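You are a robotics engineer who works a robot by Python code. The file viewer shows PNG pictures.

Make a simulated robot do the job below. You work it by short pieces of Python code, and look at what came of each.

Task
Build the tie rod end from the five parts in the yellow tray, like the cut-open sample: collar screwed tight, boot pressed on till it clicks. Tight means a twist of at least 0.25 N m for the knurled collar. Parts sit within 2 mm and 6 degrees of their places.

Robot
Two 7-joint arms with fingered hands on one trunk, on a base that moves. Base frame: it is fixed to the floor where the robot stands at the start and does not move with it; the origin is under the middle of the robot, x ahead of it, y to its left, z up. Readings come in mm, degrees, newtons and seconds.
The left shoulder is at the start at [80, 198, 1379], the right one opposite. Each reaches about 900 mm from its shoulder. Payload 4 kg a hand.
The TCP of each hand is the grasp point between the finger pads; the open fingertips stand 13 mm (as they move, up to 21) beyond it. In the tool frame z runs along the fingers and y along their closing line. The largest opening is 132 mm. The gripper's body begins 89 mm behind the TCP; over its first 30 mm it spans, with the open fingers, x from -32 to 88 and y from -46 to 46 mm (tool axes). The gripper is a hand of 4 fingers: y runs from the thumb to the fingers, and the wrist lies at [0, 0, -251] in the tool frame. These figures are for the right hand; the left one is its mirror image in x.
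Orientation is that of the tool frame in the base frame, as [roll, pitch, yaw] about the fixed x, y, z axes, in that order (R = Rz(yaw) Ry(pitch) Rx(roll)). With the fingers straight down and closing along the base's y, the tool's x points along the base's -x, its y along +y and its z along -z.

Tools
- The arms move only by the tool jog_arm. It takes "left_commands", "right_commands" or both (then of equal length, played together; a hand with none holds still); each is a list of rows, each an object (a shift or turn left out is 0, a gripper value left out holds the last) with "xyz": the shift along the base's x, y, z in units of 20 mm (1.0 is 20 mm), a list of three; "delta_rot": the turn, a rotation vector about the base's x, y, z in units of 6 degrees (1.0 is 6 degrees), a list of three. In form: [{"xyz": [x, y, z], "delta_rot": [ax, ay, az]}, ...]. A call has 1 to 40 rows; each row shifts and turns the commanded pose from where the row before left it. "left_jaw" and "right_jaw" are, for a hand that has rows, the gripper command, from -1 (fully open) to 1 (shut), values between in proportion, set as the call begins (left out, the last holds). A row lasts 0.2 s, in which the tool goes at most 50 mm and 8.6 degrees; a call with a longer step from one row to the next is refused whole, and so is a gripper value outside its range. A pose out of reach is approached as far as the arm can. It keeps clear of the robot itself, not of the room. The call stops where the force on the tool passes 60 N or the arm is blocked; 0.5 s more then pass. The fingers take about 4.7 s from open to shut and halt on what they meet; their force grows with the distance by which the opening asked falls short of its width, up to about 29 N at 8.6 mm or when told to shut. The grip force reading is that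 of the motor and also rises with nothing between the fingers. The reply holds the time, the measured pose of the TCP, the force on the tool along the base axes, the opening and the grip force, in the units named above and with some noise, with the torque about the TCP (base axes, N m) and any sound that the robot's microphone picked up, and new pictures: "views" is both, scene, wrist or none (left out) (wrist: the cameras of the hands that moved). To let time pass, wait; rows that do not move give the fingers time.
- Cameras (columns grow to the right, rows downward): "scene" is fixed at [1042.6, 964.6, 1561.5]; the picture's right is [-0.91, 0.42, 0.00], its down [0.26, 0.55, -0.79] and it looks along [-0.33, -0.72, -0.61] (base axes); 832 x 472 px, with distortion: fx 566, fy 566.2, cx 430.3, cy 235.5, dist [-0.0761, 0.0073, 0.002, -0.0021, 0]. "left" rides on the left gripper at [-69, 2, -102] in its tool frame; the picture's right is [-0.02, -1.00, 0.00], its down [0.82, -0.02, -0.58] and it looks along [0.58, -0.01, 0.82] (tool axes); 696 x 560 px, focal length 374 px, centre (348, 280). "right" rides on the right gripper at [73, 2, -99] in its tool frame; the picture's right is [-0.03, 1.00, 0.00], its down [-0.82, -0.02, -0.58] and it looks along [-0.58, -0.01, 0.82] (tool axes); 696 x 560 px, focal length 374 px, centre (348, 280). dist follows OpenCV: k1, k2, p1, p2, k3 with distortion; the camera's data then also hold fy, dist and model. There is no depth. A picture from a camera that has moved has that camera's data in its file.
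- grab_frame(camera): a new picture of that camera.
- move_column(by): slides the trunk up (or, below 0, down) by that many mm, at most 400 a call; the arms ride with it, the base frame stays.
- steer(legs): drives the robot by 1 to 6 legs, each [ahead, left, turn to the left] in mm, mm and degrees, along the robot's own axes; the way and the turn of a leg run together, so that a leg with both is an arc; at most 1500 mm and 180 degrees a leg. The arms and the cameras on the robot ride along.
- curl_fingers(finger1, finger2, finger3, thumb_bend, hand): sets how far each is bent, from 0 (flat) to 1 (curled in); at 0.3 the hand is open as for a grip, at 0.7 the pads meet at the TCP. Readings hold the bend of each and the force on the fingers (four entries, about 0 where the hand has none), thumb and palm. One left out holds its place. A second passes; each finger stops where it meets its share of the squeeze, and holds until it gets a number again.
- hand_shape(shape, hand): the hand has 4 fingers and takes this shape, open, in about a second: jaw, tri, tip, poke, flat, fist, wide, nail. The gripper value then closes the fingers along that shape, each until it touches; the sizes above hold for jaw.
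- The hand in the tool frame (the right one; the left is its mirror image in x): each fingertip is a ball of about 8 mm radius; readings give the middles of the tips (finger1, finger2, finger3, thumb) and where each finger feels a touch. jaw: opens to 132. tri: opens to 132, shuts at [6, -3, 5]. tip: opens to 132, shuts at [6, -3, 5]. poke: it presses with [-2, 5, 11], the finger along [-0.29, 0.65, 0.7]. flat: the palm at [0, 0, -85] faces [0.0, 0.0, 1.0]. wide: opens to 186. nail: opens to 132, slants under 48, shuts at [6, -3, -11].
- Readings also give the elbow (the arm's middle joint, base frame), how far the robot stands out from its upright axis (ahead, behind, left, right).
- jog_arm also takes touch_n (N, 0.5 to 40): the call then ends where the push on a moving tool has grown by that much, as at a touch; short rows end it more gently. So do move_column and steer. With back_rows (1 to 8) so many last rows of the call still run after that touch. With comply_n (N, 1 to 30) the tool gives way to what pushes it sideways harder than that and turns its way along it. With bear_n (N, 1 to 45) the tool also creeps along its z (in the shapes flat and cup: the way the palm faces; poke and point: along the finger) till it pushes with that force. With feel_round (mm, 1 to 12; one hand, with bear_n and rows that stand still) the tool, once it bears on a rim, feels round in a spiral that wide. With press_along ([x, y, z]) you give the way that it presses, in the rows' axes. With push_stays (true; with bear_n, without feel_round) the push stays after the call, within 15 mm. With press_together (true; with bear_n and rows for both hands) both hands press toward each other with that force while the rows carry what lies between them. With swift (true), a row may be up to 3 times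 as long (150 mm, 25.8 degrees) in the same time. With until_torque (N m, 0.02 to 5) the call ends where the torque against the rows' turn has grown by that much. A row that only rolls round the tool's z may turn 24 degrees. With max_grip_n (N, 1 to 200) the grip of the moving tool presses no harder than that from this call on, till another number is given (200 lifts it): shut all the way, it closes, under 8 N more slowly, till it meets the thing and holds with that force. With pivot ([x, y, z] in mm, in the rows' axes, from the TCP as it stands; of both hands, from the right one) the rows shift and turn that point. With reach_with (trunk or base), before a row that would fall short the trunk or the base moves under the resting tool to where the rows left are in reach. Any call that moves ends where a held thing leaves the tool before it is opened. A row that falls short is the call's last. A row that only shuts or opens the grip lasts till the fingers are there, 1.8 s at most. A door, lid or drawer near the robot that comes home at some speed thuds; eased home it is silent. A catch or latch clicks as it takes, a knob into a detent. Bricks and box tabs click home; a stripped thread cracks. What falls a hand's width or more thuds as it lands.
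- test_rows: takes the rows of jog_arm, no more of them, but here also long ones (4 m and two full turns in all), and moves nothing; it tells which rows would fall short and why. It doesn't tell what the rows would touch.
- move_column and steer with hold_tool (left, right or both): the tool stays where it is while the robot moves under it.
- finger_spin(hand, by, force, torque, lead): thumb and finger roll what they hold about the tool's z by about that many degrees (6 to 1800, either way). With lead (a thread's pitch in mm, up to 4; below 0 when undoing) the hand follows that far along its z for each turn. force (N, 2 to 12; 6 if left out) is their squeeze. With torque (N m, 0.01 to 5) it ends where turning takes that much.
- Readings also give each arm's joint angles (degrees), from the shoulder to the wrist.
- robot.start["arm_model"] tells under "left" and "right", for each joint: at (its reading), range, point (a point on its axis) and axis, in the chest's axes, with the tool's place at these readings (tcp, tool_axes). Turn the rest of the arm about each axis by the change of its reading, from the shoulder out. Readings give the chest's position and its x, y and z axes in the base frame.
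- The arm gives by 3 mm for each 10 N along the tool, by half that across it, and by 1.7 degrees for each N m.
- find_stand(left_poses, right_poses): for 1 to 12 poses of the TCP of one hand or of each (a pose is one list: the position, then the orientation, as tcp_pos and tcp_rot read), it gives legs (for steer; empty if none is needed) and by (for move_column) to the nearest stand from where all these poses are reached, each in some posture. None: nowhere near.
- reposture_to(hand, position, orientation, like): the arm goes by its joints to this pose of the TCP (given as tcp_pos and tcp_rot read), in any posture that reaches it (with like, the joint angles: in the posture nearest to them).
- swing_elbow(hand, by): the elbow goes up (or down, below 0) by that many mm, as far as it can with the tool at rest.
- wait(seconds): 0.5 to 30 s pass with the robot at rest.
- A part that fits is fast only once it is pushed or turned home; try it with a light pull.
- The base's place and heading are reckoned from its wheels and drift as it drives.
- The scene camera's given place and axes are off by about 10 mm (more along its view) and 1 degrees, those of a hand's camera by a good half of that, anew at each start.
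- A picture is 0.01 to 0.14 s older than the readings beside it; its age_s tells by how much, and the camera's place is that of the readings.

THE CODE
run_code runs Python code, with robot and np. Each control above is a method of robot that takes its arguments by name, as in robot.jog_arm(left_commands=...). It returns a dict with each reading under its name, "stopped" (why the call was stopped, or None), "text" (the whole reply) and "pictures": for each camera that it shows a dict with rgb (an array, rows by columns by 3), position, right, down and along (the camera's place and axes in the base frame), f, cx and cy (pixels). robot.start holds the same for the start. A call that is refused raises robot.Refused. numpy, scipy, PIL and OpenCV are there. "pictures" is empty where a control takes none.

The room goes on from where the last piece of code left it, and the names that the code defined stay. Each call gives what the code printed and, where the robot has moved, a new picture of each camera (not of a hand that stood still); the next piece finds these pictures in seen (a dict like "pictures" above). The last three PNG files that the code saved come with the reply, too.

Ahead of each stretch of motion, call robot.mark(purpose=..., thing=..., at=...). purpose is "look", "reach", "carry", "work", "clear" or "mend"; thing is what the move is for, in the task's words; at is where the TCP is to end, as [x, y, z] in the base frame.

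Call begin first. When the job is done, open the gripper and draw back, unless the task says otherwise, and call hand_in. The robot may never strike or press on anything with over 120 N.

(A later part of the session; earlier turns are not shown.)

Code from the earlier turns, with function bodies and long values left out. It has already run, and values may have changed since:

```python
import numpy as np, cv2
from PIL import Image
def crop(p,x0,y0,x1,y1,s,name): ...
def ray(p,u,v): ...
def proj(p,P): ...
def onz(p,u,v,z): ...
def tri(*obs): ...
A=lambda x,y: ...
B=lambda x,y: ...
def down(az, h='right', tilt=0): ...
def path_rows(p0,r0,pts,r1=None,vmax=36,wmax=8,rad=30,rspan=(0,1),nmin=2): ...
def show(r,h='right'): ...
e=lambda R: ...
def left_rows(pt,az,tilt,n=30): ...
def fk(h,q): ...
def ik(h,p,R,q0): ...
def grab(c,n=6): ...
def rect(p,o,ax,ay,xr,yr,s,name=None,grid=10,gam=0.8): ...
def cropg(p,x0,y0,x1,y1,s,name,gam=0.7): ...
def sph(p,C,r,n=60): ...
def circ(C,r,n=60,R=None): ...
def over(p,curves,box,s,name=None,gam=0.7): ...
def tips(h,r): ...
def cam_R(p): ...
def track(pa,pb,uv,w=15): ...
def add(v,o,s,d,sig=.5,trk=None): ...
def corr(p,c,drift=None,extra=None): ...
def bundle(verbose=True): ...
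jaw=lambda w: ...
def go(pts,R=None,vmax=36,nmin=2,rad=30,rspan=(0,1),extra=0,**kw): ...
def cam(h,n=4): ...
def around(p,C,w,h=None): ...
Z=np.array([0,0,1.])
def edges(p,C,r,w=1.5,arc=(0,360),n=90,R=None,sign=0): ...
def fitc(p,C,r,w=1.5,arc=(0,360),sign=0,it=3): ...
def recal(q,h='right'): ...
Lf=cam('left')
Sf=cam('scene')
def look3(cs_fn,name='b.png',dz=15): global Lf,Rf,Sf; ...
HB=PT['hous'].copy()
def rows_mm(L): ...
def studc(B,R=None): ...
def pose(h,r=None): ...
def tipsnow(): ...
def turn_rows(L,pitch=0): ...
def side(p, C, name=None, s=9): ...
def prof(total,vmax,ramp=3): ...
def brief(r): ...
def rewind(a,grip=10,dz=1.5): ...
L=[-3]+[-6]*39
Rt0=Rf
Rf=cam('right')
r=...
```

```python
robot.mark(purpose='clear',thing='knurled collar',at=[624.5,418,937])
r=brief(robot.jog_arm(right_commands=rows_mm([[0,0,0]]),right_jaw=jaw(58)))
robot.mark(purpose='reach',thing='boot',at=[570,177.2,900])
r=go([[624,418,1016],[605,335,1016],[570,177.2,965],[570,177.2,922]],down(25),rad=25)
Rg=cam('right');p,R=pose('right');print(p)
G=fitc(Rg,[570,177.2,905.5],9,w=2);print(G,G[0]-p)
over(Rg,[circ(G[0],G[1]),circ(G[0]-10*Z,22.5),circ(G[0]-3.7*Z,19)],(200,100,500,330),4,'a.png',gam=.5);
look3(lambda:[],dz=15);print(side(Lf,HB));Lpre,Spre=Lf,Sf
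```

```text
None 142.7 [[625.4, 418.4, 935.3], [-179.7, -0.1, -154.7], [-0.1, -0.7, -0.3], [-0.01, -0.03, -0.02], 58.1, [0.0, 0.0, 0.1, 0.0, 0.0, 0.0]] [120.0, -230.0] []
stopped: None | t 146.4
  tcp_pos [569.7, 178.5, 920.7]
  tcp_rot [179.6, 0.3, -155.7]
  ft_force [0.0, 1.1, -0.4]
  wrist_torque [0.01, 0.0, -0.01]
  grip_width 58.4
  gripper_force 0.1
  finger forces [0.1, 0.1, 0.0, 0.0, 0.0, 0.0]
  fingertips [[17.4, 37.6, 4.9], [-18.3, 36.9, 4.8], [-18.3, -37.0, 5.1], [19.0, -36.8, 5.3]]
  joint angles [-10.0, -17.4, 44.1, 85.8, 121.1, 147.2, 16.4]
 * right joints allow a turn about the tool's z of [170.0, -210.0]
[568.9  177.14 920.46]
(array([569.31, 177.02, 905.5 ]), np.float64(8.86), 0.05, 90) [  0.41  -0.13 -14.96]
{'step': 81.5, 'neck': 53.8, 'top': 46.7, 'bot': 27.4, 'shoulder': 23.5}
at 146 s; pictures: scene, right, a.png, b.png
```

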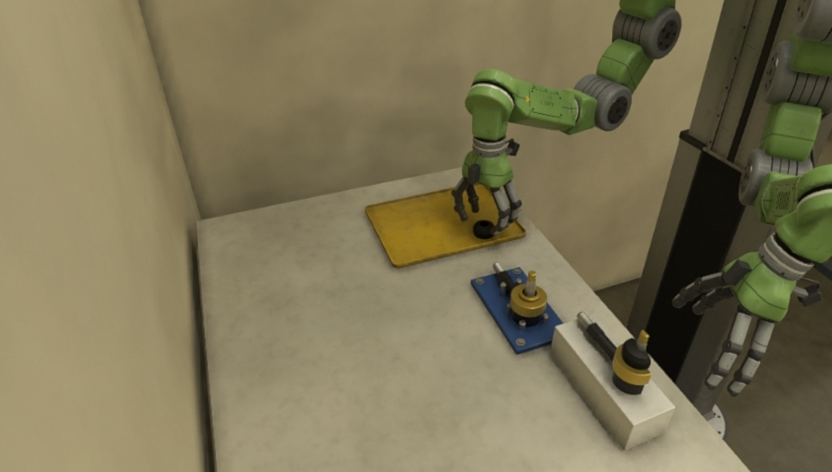

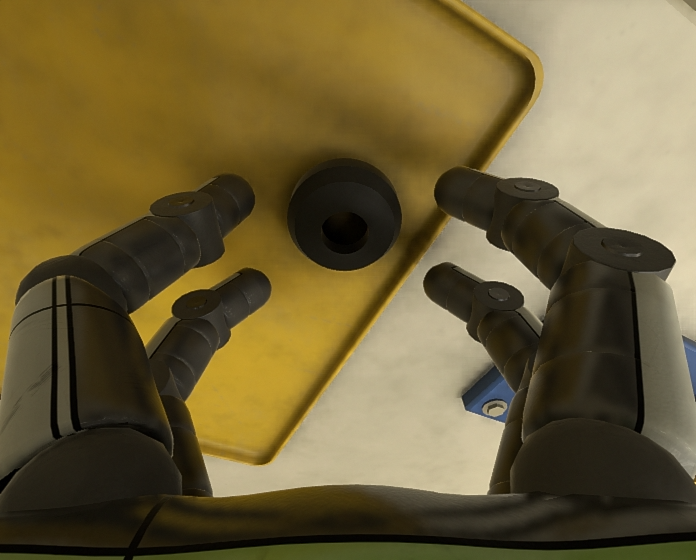

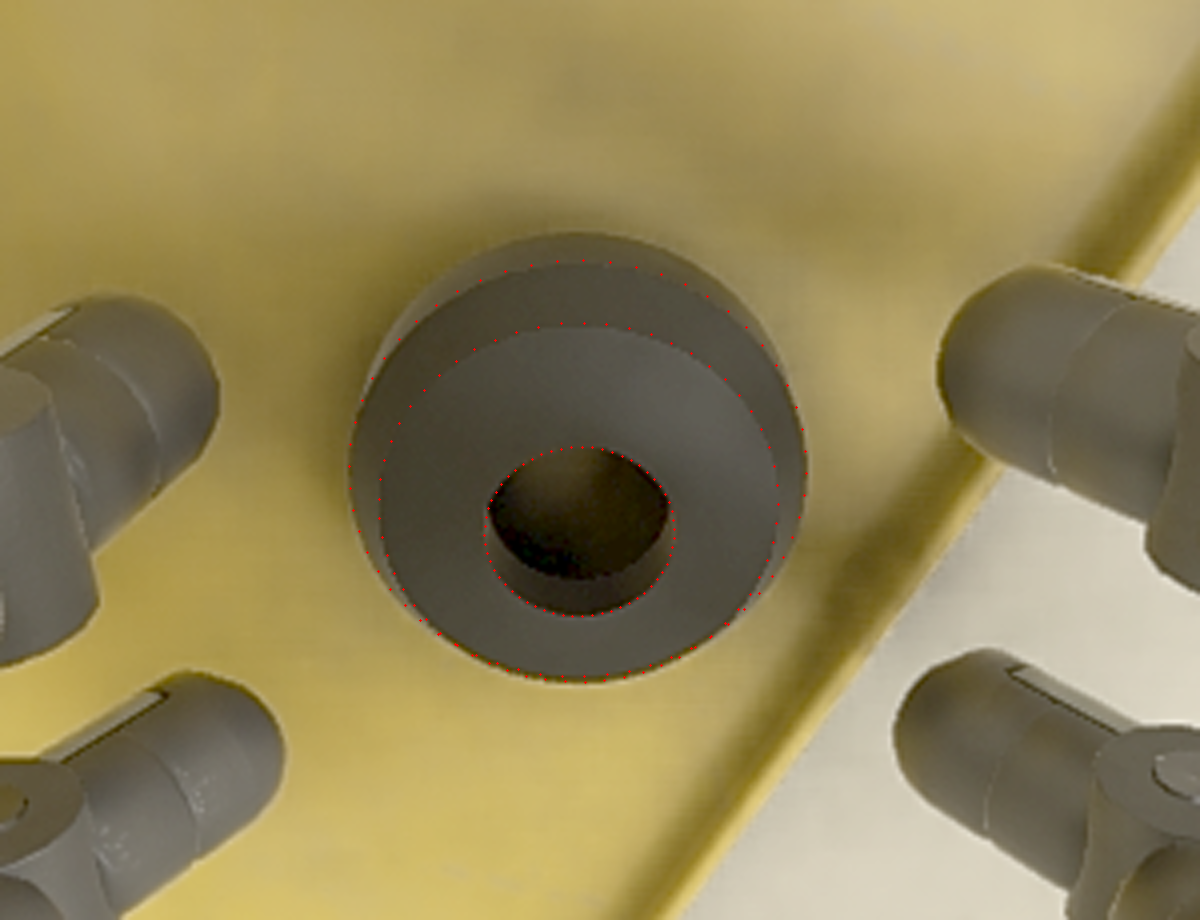

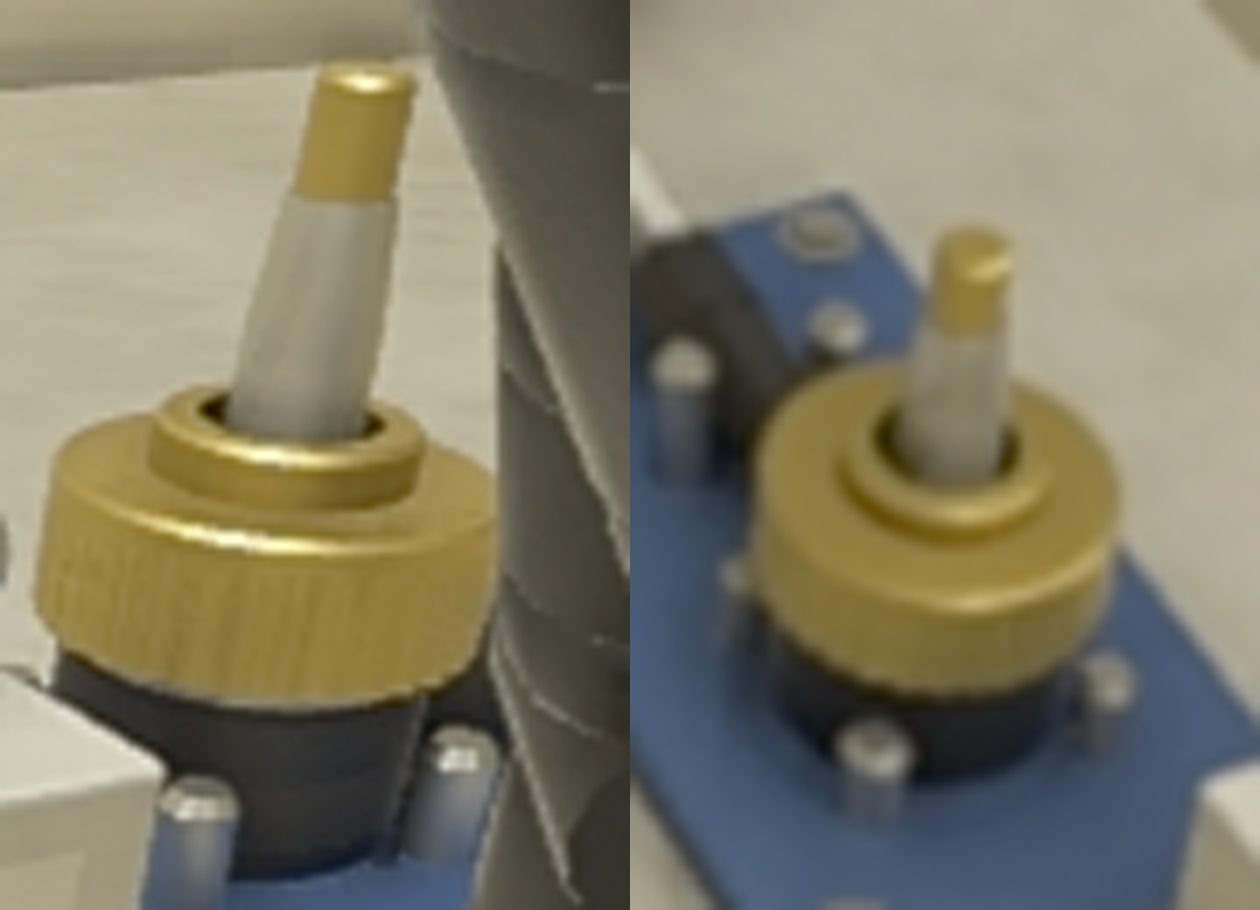

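```python
print([onz(Rg,u,v,889) for u,v in[(410,268),(345,360),(495,150)]])
robot.mark(purpose='reach',thing='boot',at=[569.3,177.1,899.7])
r=go([[569.3,177.1,899.7]],down(84),rspan=(0,.8),right_jaw=jaw(46))
Rg=cam('right');p,R=pose('right');G=fitc(Rg,[569.3,177.1,905.5],8.9,w=2);print(p,G,G[0]-p)
over(Rg,[circ(G[0],G[1]),circ(G[0]-10*Z,22.5),circ(G[0]-3.7*Z,19)],(200,110,500,350),4,'a.png',gam=.5);
```

```text
[array([582.31, 214.56, 889.  ]), array([648.45, 210.3 , 889.  ]), array([523.78, 218.89, 889.  ])]
stopped: None | t 149.1
  tcp_pos [570.2, 178.9, 898.4]
  tcp_rot [-180.0, -0.1, -95.7]
  ft_force [-0.3, -0.5, 0.9]
  wrist_torque [0.04, 0.03, 0.0]
  grip_width 46.9
  gripper_force 0.1
  finger forces [0.1, 0.0, 0.0, 0.1, 0.1, 0.1]
  fingertips [[17.5, 31.5, 4.7], [-17.4, 31.2, 6.1], [-18.1, -31.4, 5.2], [19.1, -30.5, 5.2]]
  joint angles [-10.6, -20.6, 49.1, 78.6, 128.5, 136.5, -35.2]
 * right joints allow a turn about the tool's z of [220.0, -150.0]
[570.43 176.78 898.05] (array([570.35, 175.39, 905.5 ]), np.float64(8.81), 0.05, 90) [-0.08 -1.39  7.45]
at 149 s; pictures: scene, right, a.png
```

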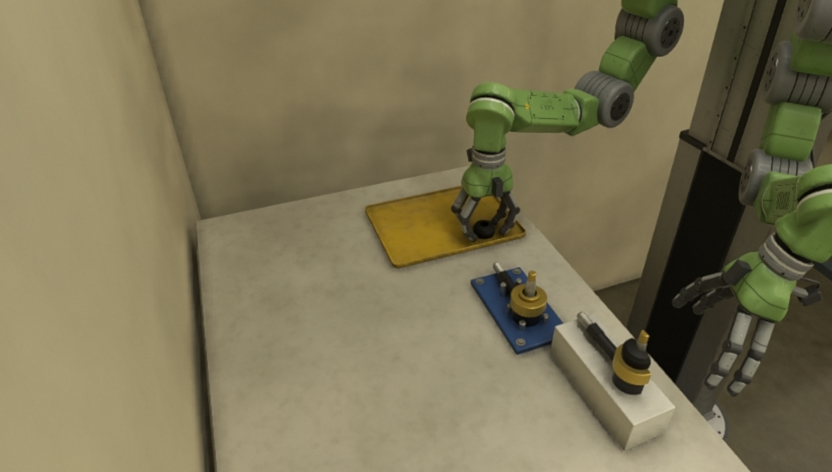

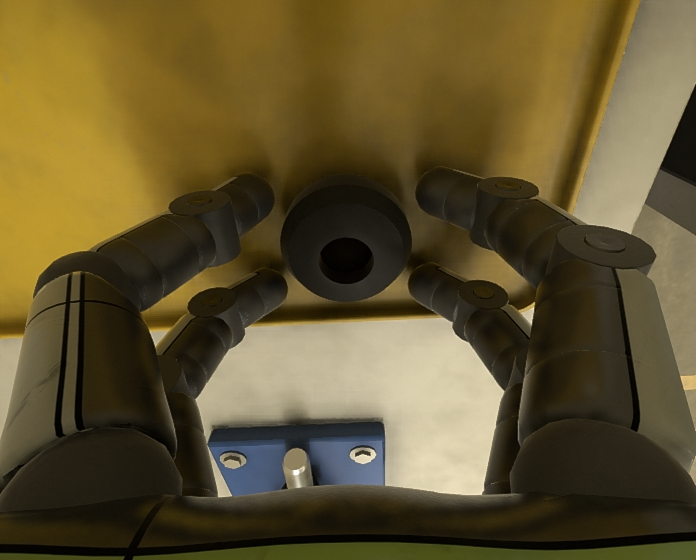

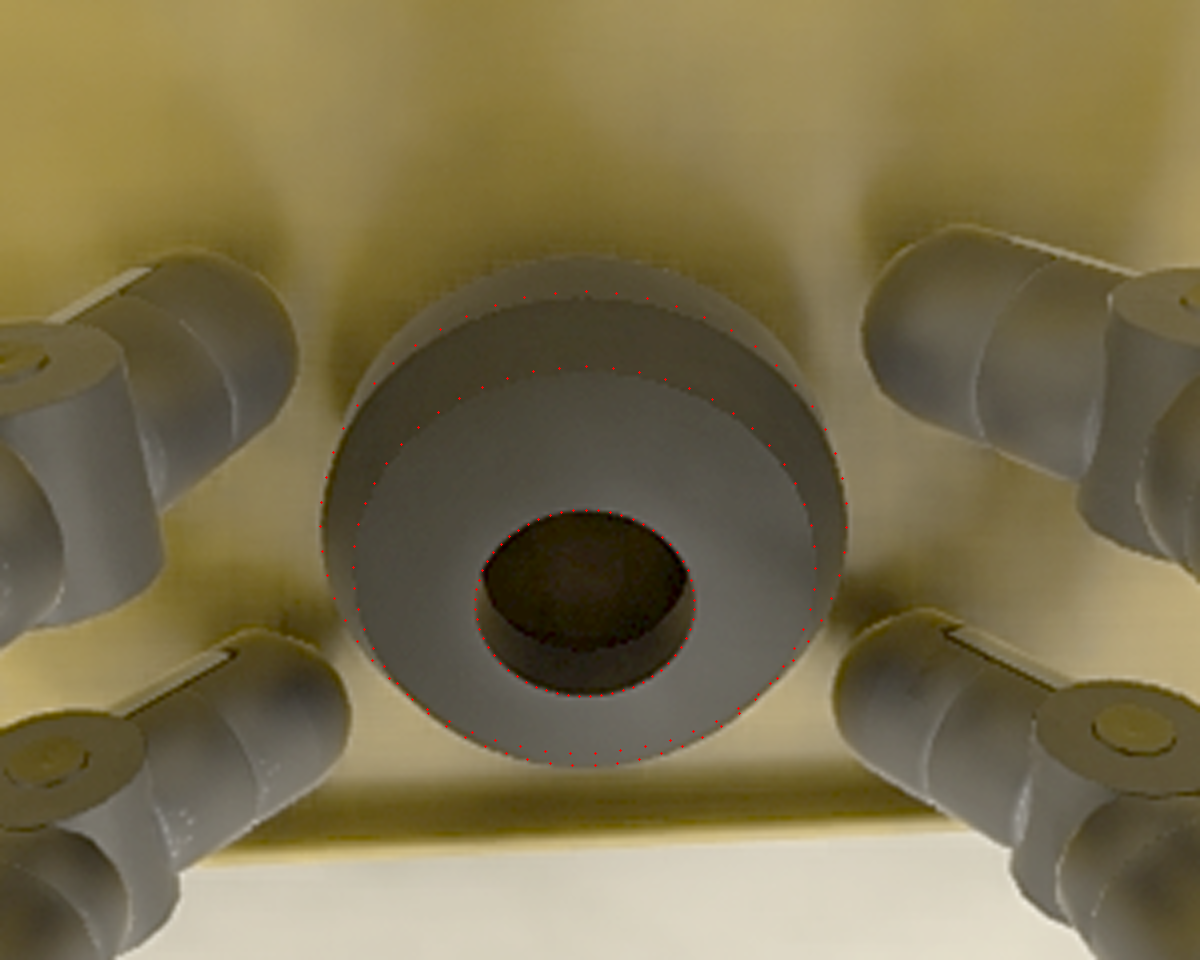

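```python
r=show(robot.jog_arm(right_commands=rows_mm([[0,-.7,.7]]+[[0,0,0]]*3),right_jaw=1,max_grip_n=14))
Rg=cam('right');p,R=pose('right');G=fitc(Rg,p+6.3*Z,8.9,w=2);print(p,G,R.inv().apply(G[0]-p))
over(Rg,[circ(G[0],G[1]),circ(G[0]-10*Z,22.5),circ(G[0]-3.7*Z,19)],(200,110,500,350),4,'a.png',gam=.5);
```

```text
stopped: None | t 151.1
  tcp_pos [570.8, 179.2, 900.4]
  tcp_rot [-180.0, -0.1, -95.8]
  ft_force [-0.2, -0.5, -0.9]
  wrist_torque [-0.01, -0.02, -0.01]
  grip_width 28.3
  gripper_force 10.2
  finger forces [11.2, 8.8, 12.0, 0.1, 9.9, 0.0]
  fingertips [[17.5, 19.1, 4.4], [-17.5, 18.8, 4.4], [-17.5, -20.9, 3.4], [18.4, -20.8, 3.4]]
  joint angles [-10.5, -20.6, 49.2, 78.6, 128.4, 136.7, -35.4]
 * left_mean force [0.15, 0.16, 0.31]
 * right_mean force [-0.25, 0.29, 0.32]
 * right_touch [[14.7, 15.5, 5.0], [-13.5, 14.9, 3.8], [-14.9, -17.6, 4.1], [15.3, -17.1, 4.0]]
 * right joints allow a turn about the tool's z of [220.0, -150.0]
[571.79 177.33 897.92] (array([573.04, 177.66, 904.22]), np.float64(8.91), 0.04, 90) [-0.45 -1.22 -6.3 ]
at 151 s; pictures: scene, right, a.png
```

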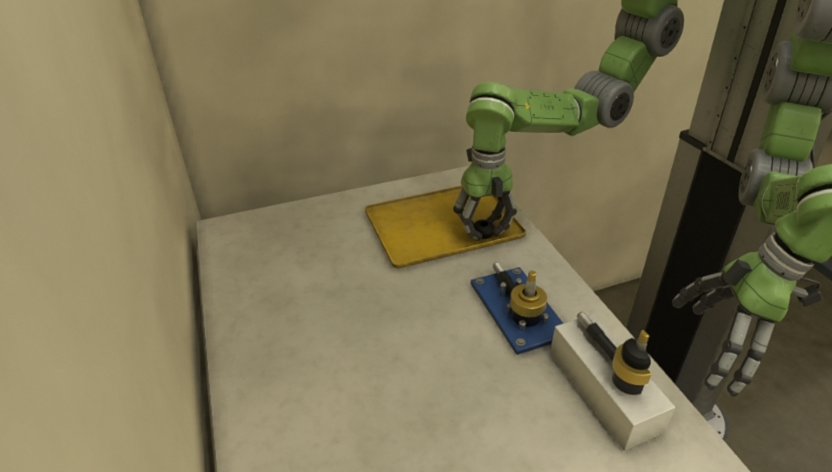

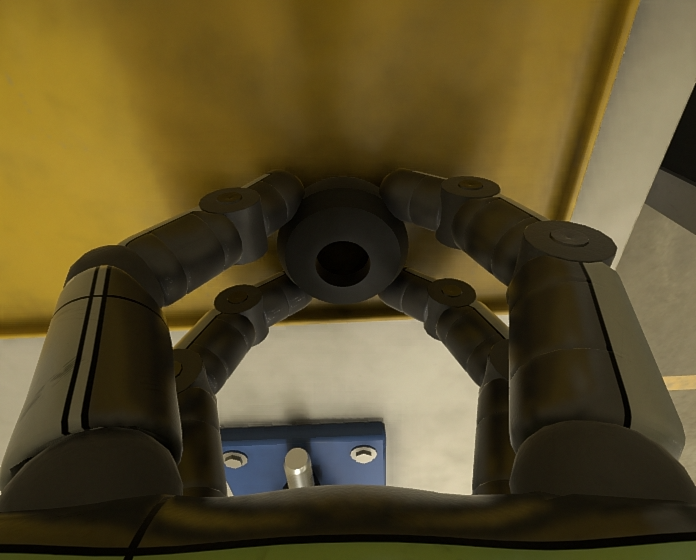

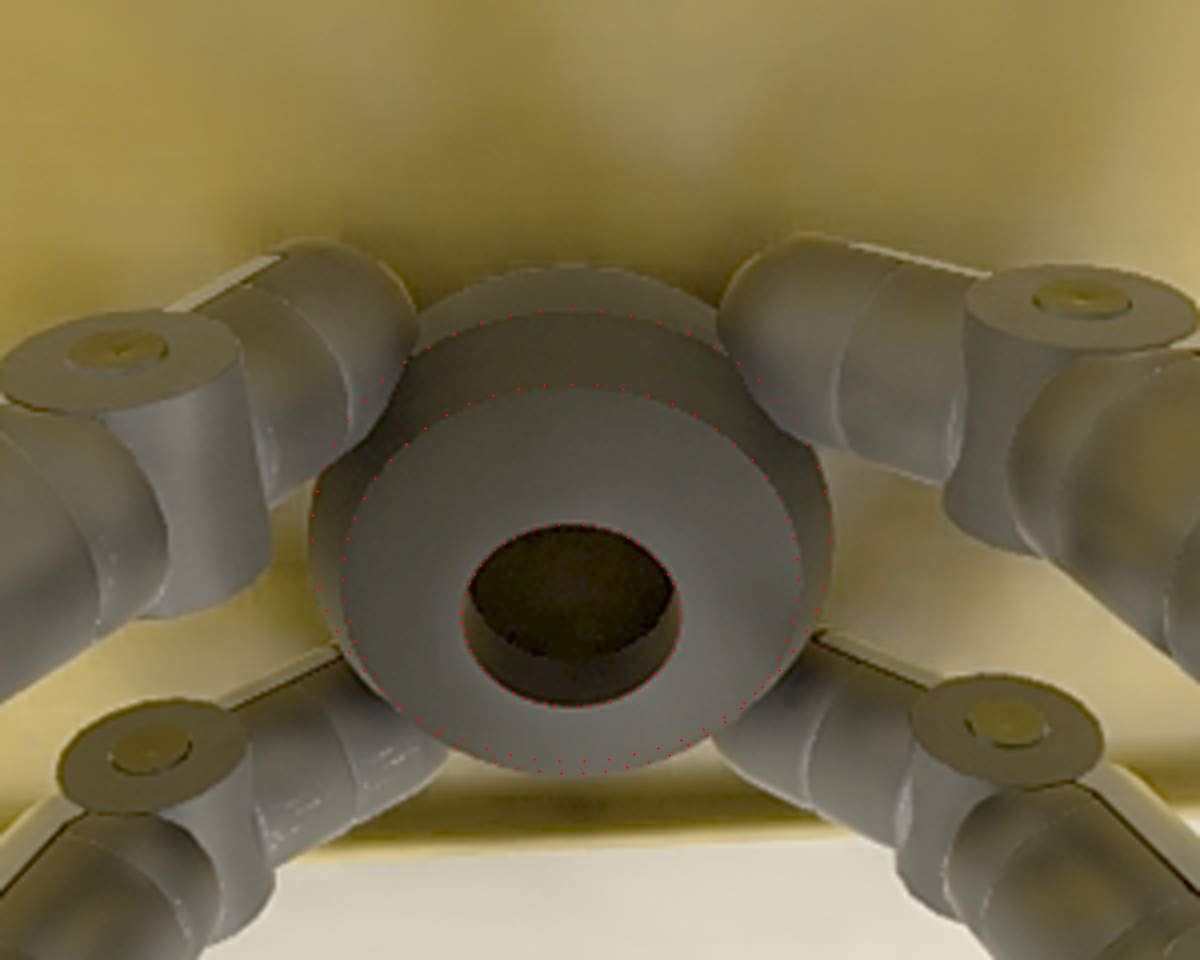

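```python
robot.mark(purpose='carry',thing='boot',at=[623,417.7,964])
r=go([[571.8,177.3,950],[612,340,1019],[623,417.7,1019],[623,417.7,994]],down(84),rad=25,vmax=32)
p,R=pose('right');print(p)
look3(lambda:[circ(HB+12.5*Z,29),circ(HB+(p[2]-17.7-926.4)*Z,20.5)],dz=35)
G=fitc(Rf,p+R.apply([-.45,-1.2,-6.3]),8.9,w=1.2);print(G,R.inv().apply(G[0]-p))
G2=fitc(Rf,[624,418,938.5],28.4,w=2,arc=(190,340));G3=fitc(Rf,G2[0]+7.2*Z,16.5,w=.8,arc=(210,320));print(G2,G3)
over(Rf,[circ(G[0],G[1]),circ(G2[0],G2[1]),circ(G2[0]+48*Z,5.6)],(200,70,500,330),4,'a.png',gam=.6);
```

```text
stopped: None | t 154.2
  tcp_pos [620.3, 419.0, 996.0]
  tcp_rot [-180.0, -0.2, -95.8]
  ft_force [-0.7, -0.2, -1.0]
  wrist_torque [-0.04, 0.02, -0.04]
  grip_width 26.4
  gripper_force 10.0
  finger forces [11.0, 9.8, 12.2, 0.0, 12.5, 0.1]
  fingertips [[17.4, 19.5, 5.6], [-17.5, 18.8, 4.4], [-18.3, -21.6, 5.2], [19.7, -21.5, 5.5]]
  joint angles [-37.4, 13.3, 48.7, 48.3, 123.7, 142.9, -13.0]
 * right_touch [[13.9, 15.8, 4.7], [-14.2, 14.8, 5.0], [-15.3, -16.6, 4.4], [15.2, -19.0, 5.7]]
 * right joints allow a turn about the tool's z of [200.0, -170.0]
[621.64 418.36 996.09]
(array([ 623.17,  418.61, 1002.39]), np.float64(8.93), 0.05, 90) [-0.39 -1.5  -6.3 ]
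(array([625.32, 415.79, 938.5 ]), np.float64(28.08), 0.12, 90) (array([624.95, 416.79, 945.7 ]), np.float64(17.1), 0.04, 90)
at 154 s; pictures: scene, right, b.png, a.png
```

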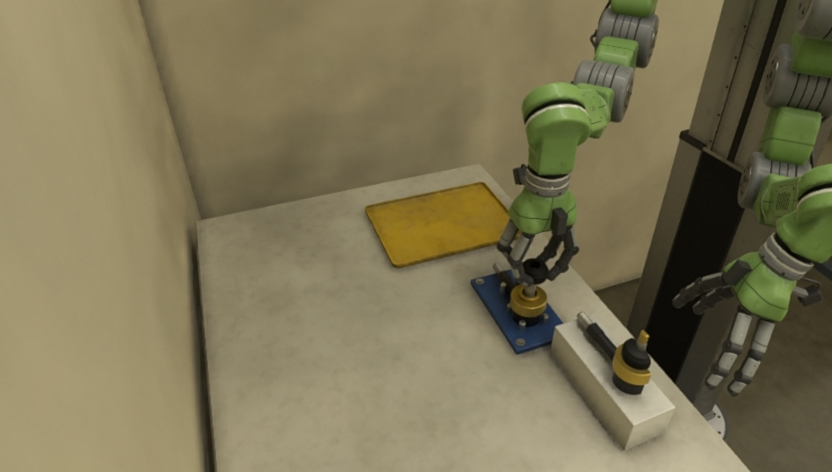

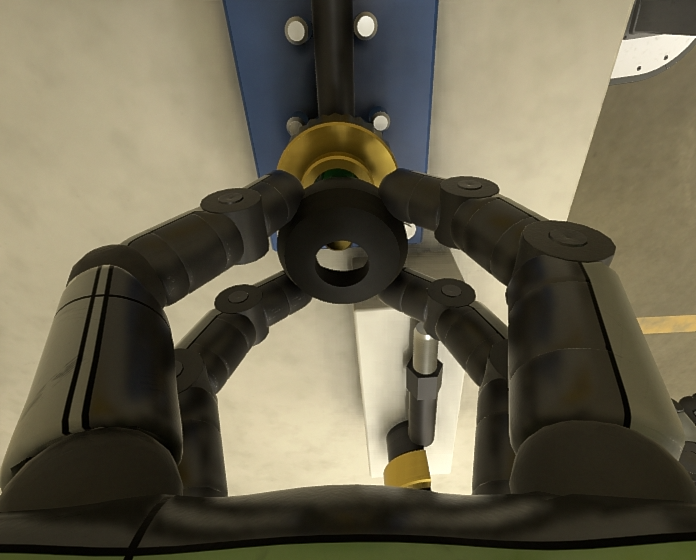

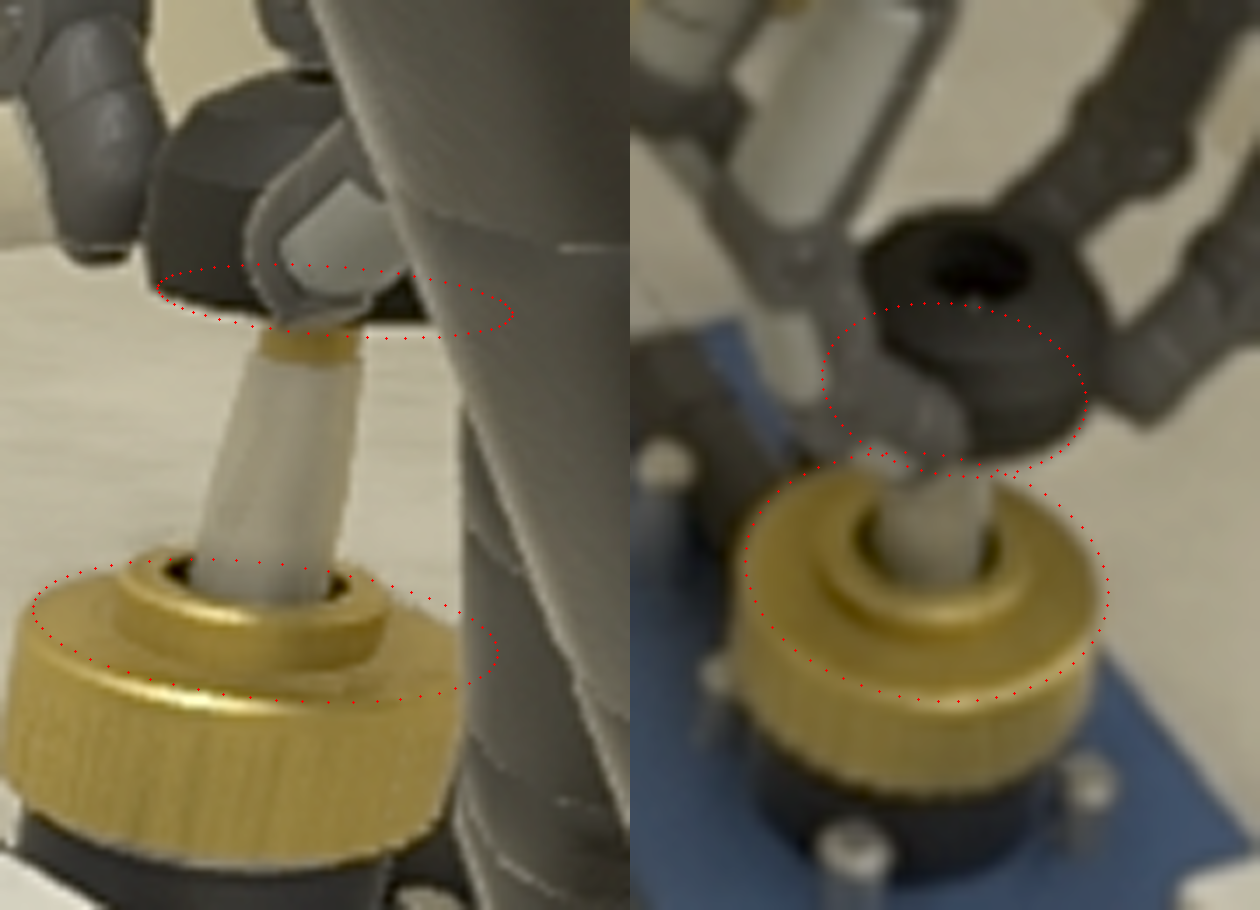

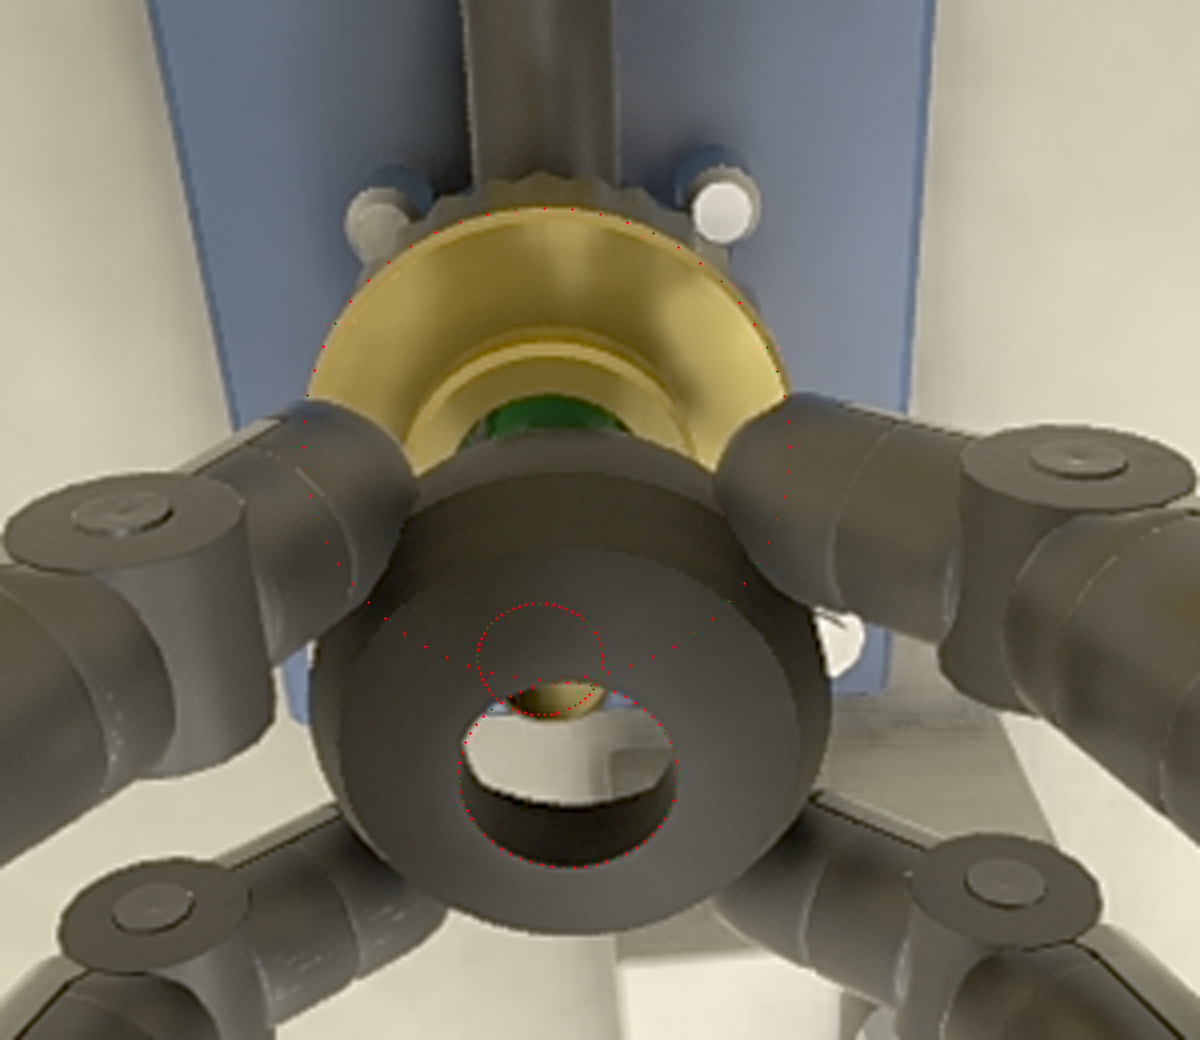

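```python
robot.mark(purpose='carry',thing='boot',at=[622.7,417.4,962])
r=show(robot.jog_arm(right_commands=rows_mm([[1.2,-1,-1.5],[.4,-.3,-3.5]]+[[0,0,-4.5]]*5+[[0,0,-1.5]]*8),touch_n=4))
p,R=pose('right');print(p)
look3(lambda:[circ(HB+12.5*Z,20.5),circ(HB+36.5*Z,9)],dz=25)
over(Rf,[],(200,100,500,380),4,'a.png',gam=.6);
```

```text
stopped: None | t 157.7
  tcp_pos [623.7, 418.5, 957.1]
  tcp_rot [-180.0, -0.1, -95.8]
  ft_force [-0.5, 2.2, 0.9]
  wrist_torque [0.03, 0.03, 0.02]
  grip_width 27.1
  gripper_force 9.5
  finger forces [10.4, 10.4, 13.1, 0.1, 11.8, 0.1]
  fingertips [[17.4, 19.5, 5.6], [-17.5, 18.8, 4.4], [-18.0, -20.1, 3.7], [18.9, -20.1, 4.1]]
  joint angles [-37.1, 14.1, 41.3, 50.9, 129.7, 134.9, -7.5]
 * right_touch [[15.6, 15.5, 4.6], [-13.6, 14.2, 5.1], [-15.4, -16.8, 4.2], [14.9, -17.3, 4.5]]
 * right joints allow a turn about the tool's z of [190.0, -180.0]
[623.83 417.15 955.7 ]
at 158 s; pictures: scene, right, b.png, a.png
```

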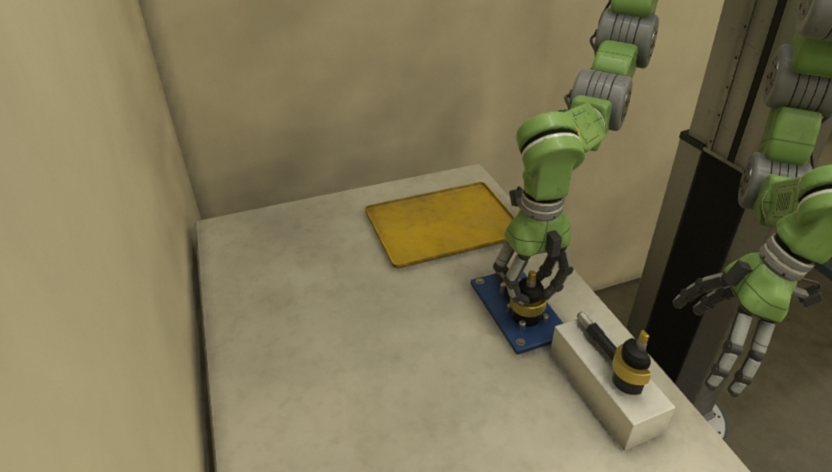

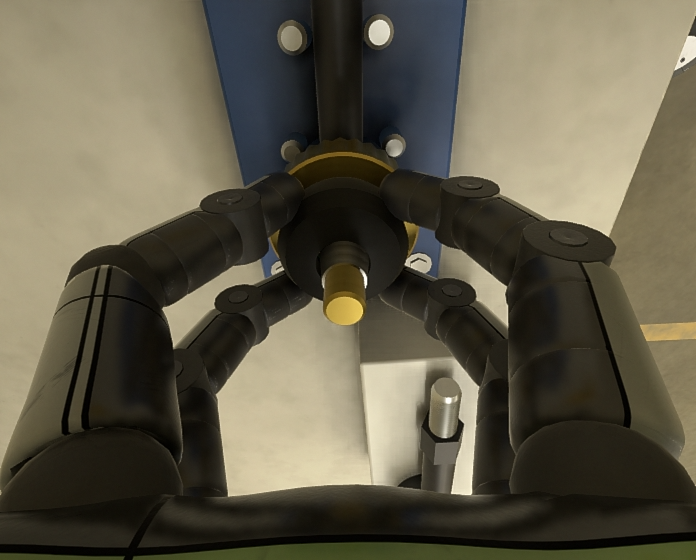

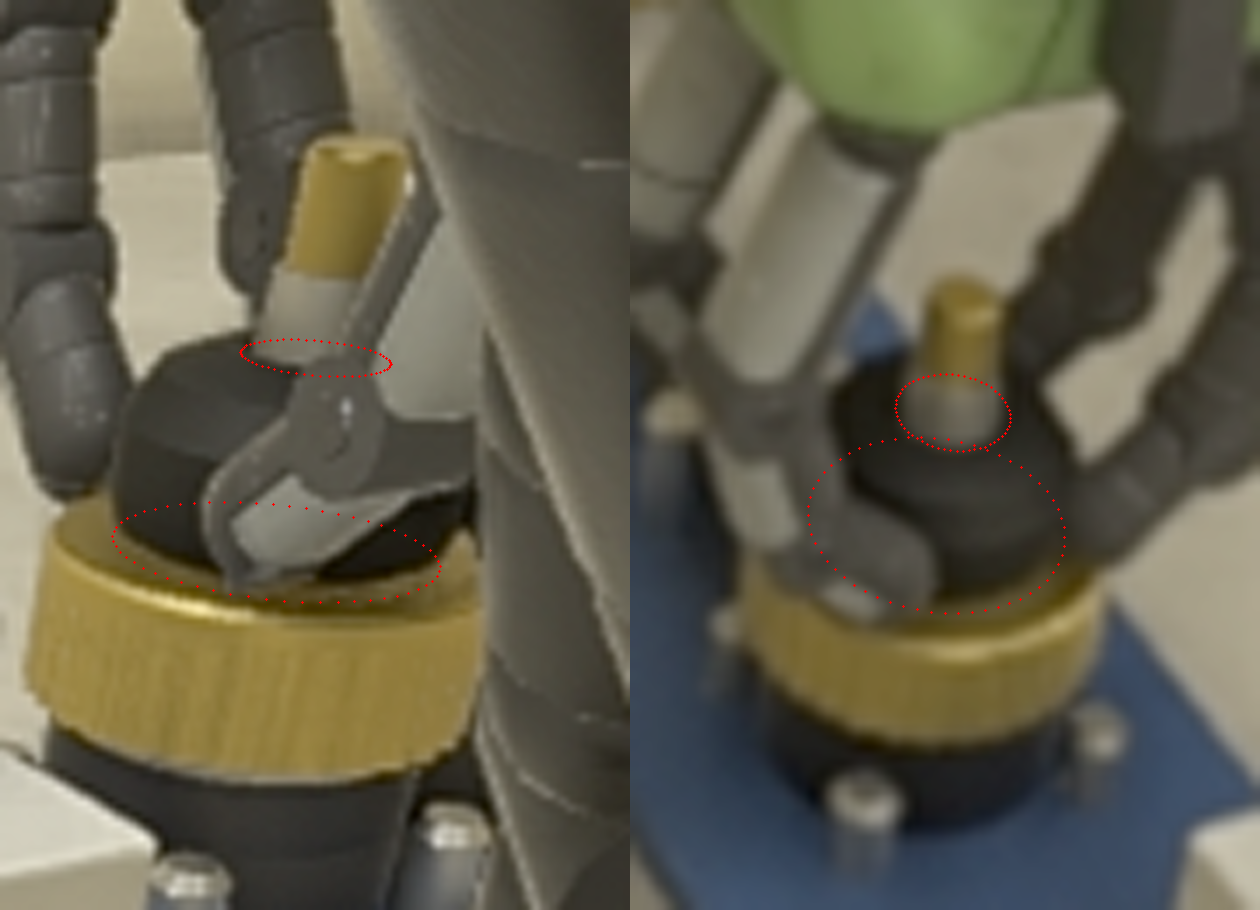

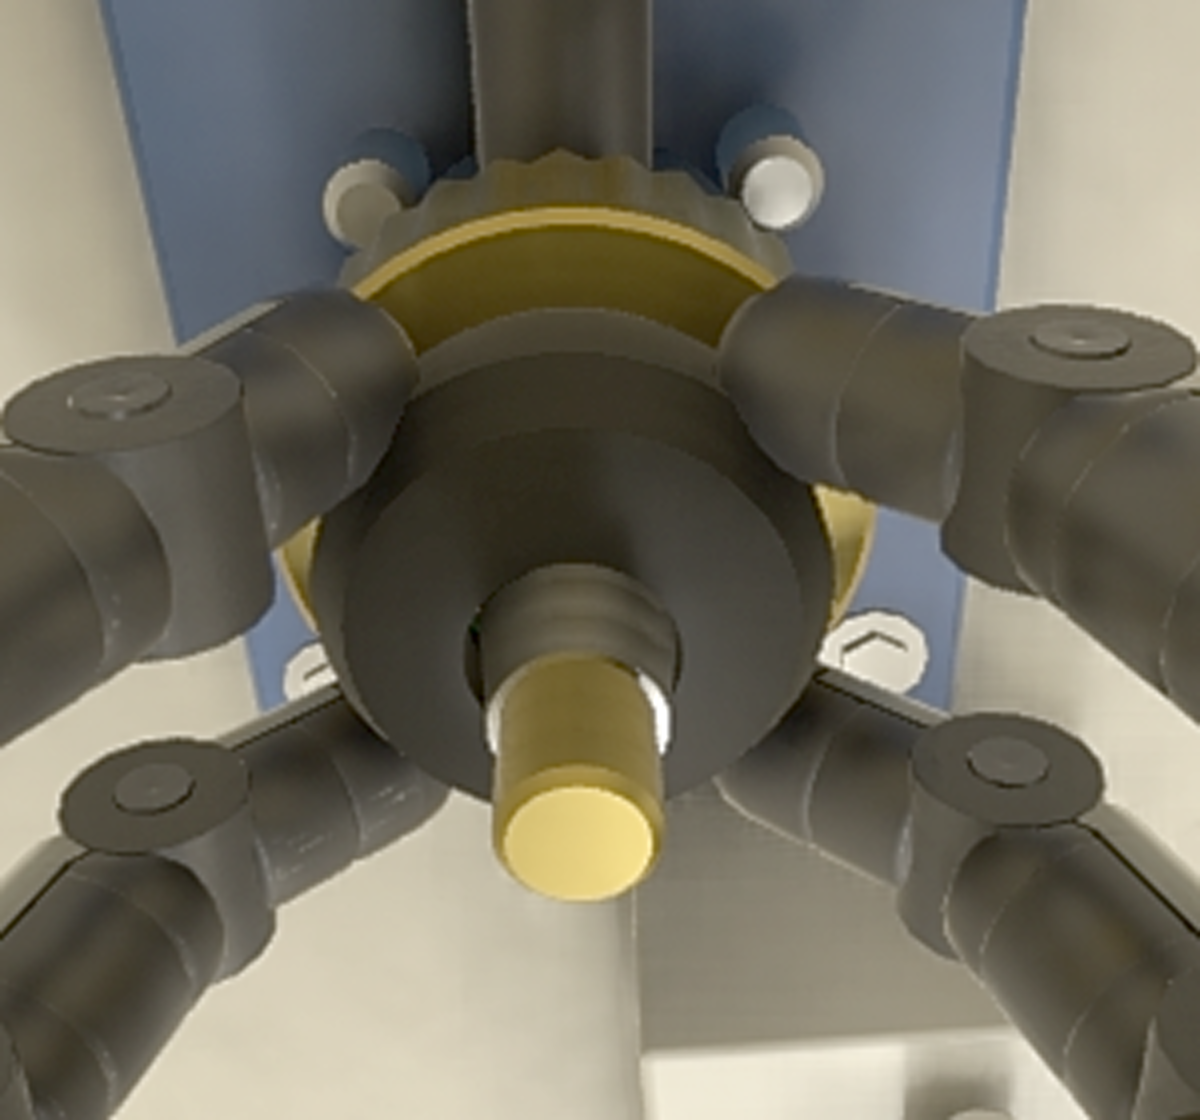

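```python
print(r['text'][-300:])
robot.mark(purpose='work',thing='boot',at=[623.7,418.5,954])
r=show(robot.jog_arm(right_commands=rows_mm([[0,.3,-1]]+[[0,0,-1]]*7),touch_n=20))
print(r['text'][-400:])
look3(lambda:[circ(HB+12.5*Z,20.5),circ(HB+36.5*Z,9)],dz=25)
over(Rf,[],(200,100,500,380),4,'a.png',gam=.6);
```

```text
low a turn about the tool's z of: [190.0, -180.0]
trunk travel left (down, up): [-792.0, 48.0]
robot x, y, heading: [142.7, 311.1, 0.1]
stands out: [546.0, 275.0, 429.0, 291.0]
chest position: [142.0, 313.8, 1386.8]
chest axes: [[1.0, -0.0013, -0.0015], [0.0013, 1.0, -0.0013], [0.0015, 0.0013, 1.0]]
stopped: None | t 159.8
  tcp_pos [622.7, 418.7, 953.0]
  tcp_rot [-179.9, 0.1, -95.9]
  ft_force [-0.7, -0.2, 9.7]
  wrist_torque [0.01, -0.01, 0.0]
  grip_width 27.5
  gripper_force 13.8
  finger forces [16.9, 14.9, 17.3, 0.0, 16.5, 0.1]
  fingertips [[18.3, 18.2, 3.8], [-18.0, 19.1, 4.8], [-18.0, -20.1, 3.7], [19.2, -20.1, 3.7]]
  joint angles [-37.1, 14.5, 40.3, 51.0, 130.4, 133.9, -6.8]
 * right_touch [[14.6, 15.6, 4.1], [-15.0, 15.3, 4.0], [-14.8, -16.0, 4.0], [15.2, -16.2, 3.0]]
 * right joints allow a turn about the tool's z of [190.0, -180.0]
 * heard snap
4.5, 40.3, 51.0, 130.4, 133.9, -6.8]
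right_elbow: [383.1, 232.5, 1154.9]
right joints allow a turn about the tool's z of: [190.0, -180.0]
trunk travel left (down, up): [-792.0, 48.0]
robot x, y, heading: [142.7, 311.0, 0.1]
stands out: [546.0, 275.0, 428.0, 292.0]
chest position: [141.5, 312.7, 1387.2]
chest axes: [[1.0, -0.0015, -0.0004], [0.0015, 1.0, -0.0009], [0.0004, 0.0009, 1.0]]
heard: snap
at 160 s; pictures: scene, b.png, a.png
```

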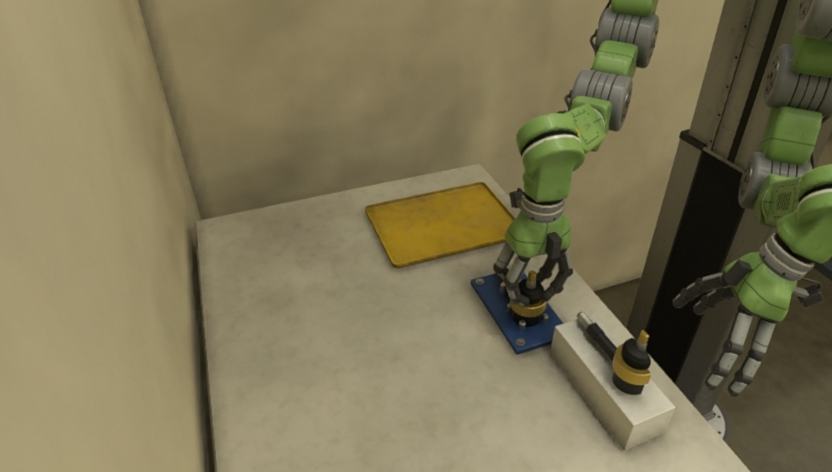

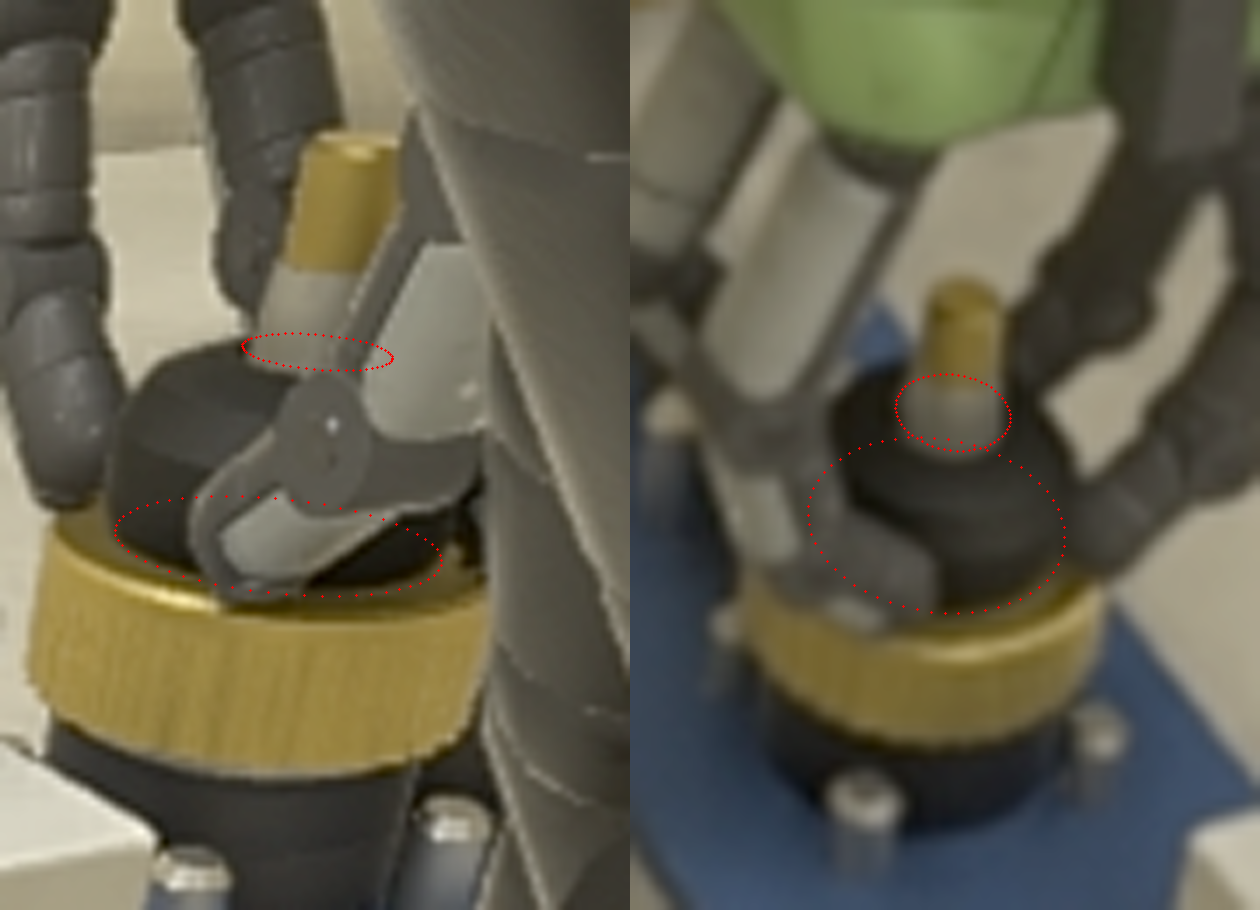

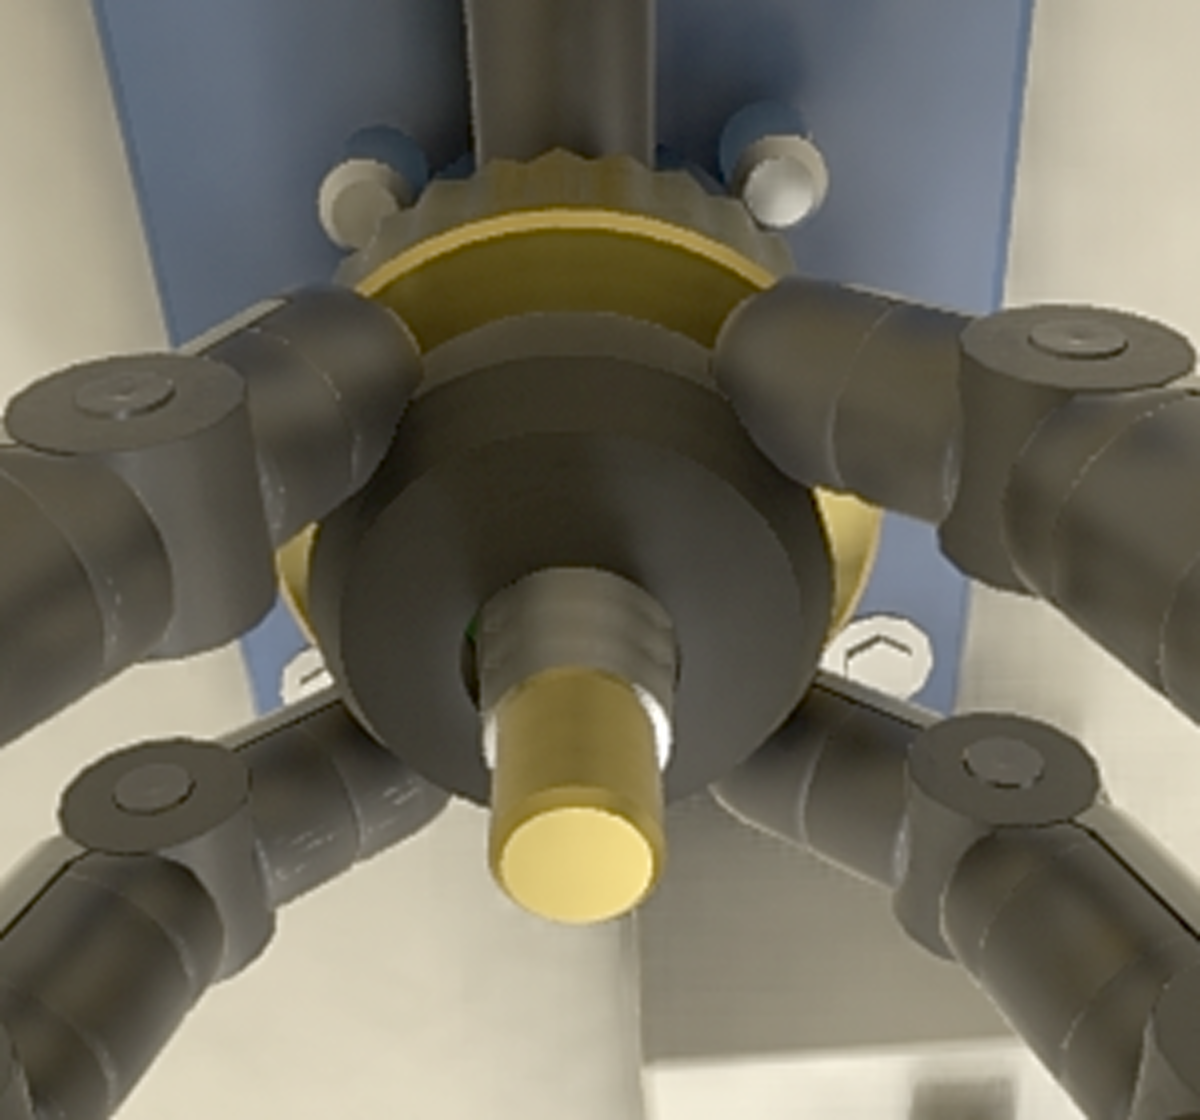

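```python
robot.mark(purpose='work',thing='boot',at=[623,418.6,955])
r=brief(robot.jog_arm(right_commands=rows_mm([[0,0,1.2]]*4+[[0,0,0]]*3)));print(r.get('right_mean force'))
if r['right_ft_force'][2]>-1.8:
    r=brief(robot.jog_arm(right_commands=rows_mm([[0,0,1]]+[[0,0,0]]*3)));print(r.get('right_mean force'))
look3(lambda:[circ(HB+12.5*Z,20.5),circ(HB+36.5*Z,9)],dz=25)
over(Rf,[],(200,100,500,380),4,'a.png',gam=.6);
```

```text
None 161.7 [[622.4, 418.6, 953.5], [-179.9, 0.0, -95.9], [1.8, 0.8, 1.9], [0.03, -0.04, 0.03], 27.5, [14.8, 14.2, 17.4, 0.1, 16.6, 0.0]] [190.0, -180.0] []
[2.1, 1.1, 2.07]
None 163.0 [[624.0, 417.8, 954.1], [180.0, 0.0, -95.9], [0.6, 2.0, 0.0], [0.08, -0.04, 0.02], 27.4, [15.1, 14.7, 17.0, 0.0, 15.7, 0.0]] [190.0, -180.0] []
[0.82, 2.25, -0.07]
at 163 s; pictures: scene, b.png, a.png
```

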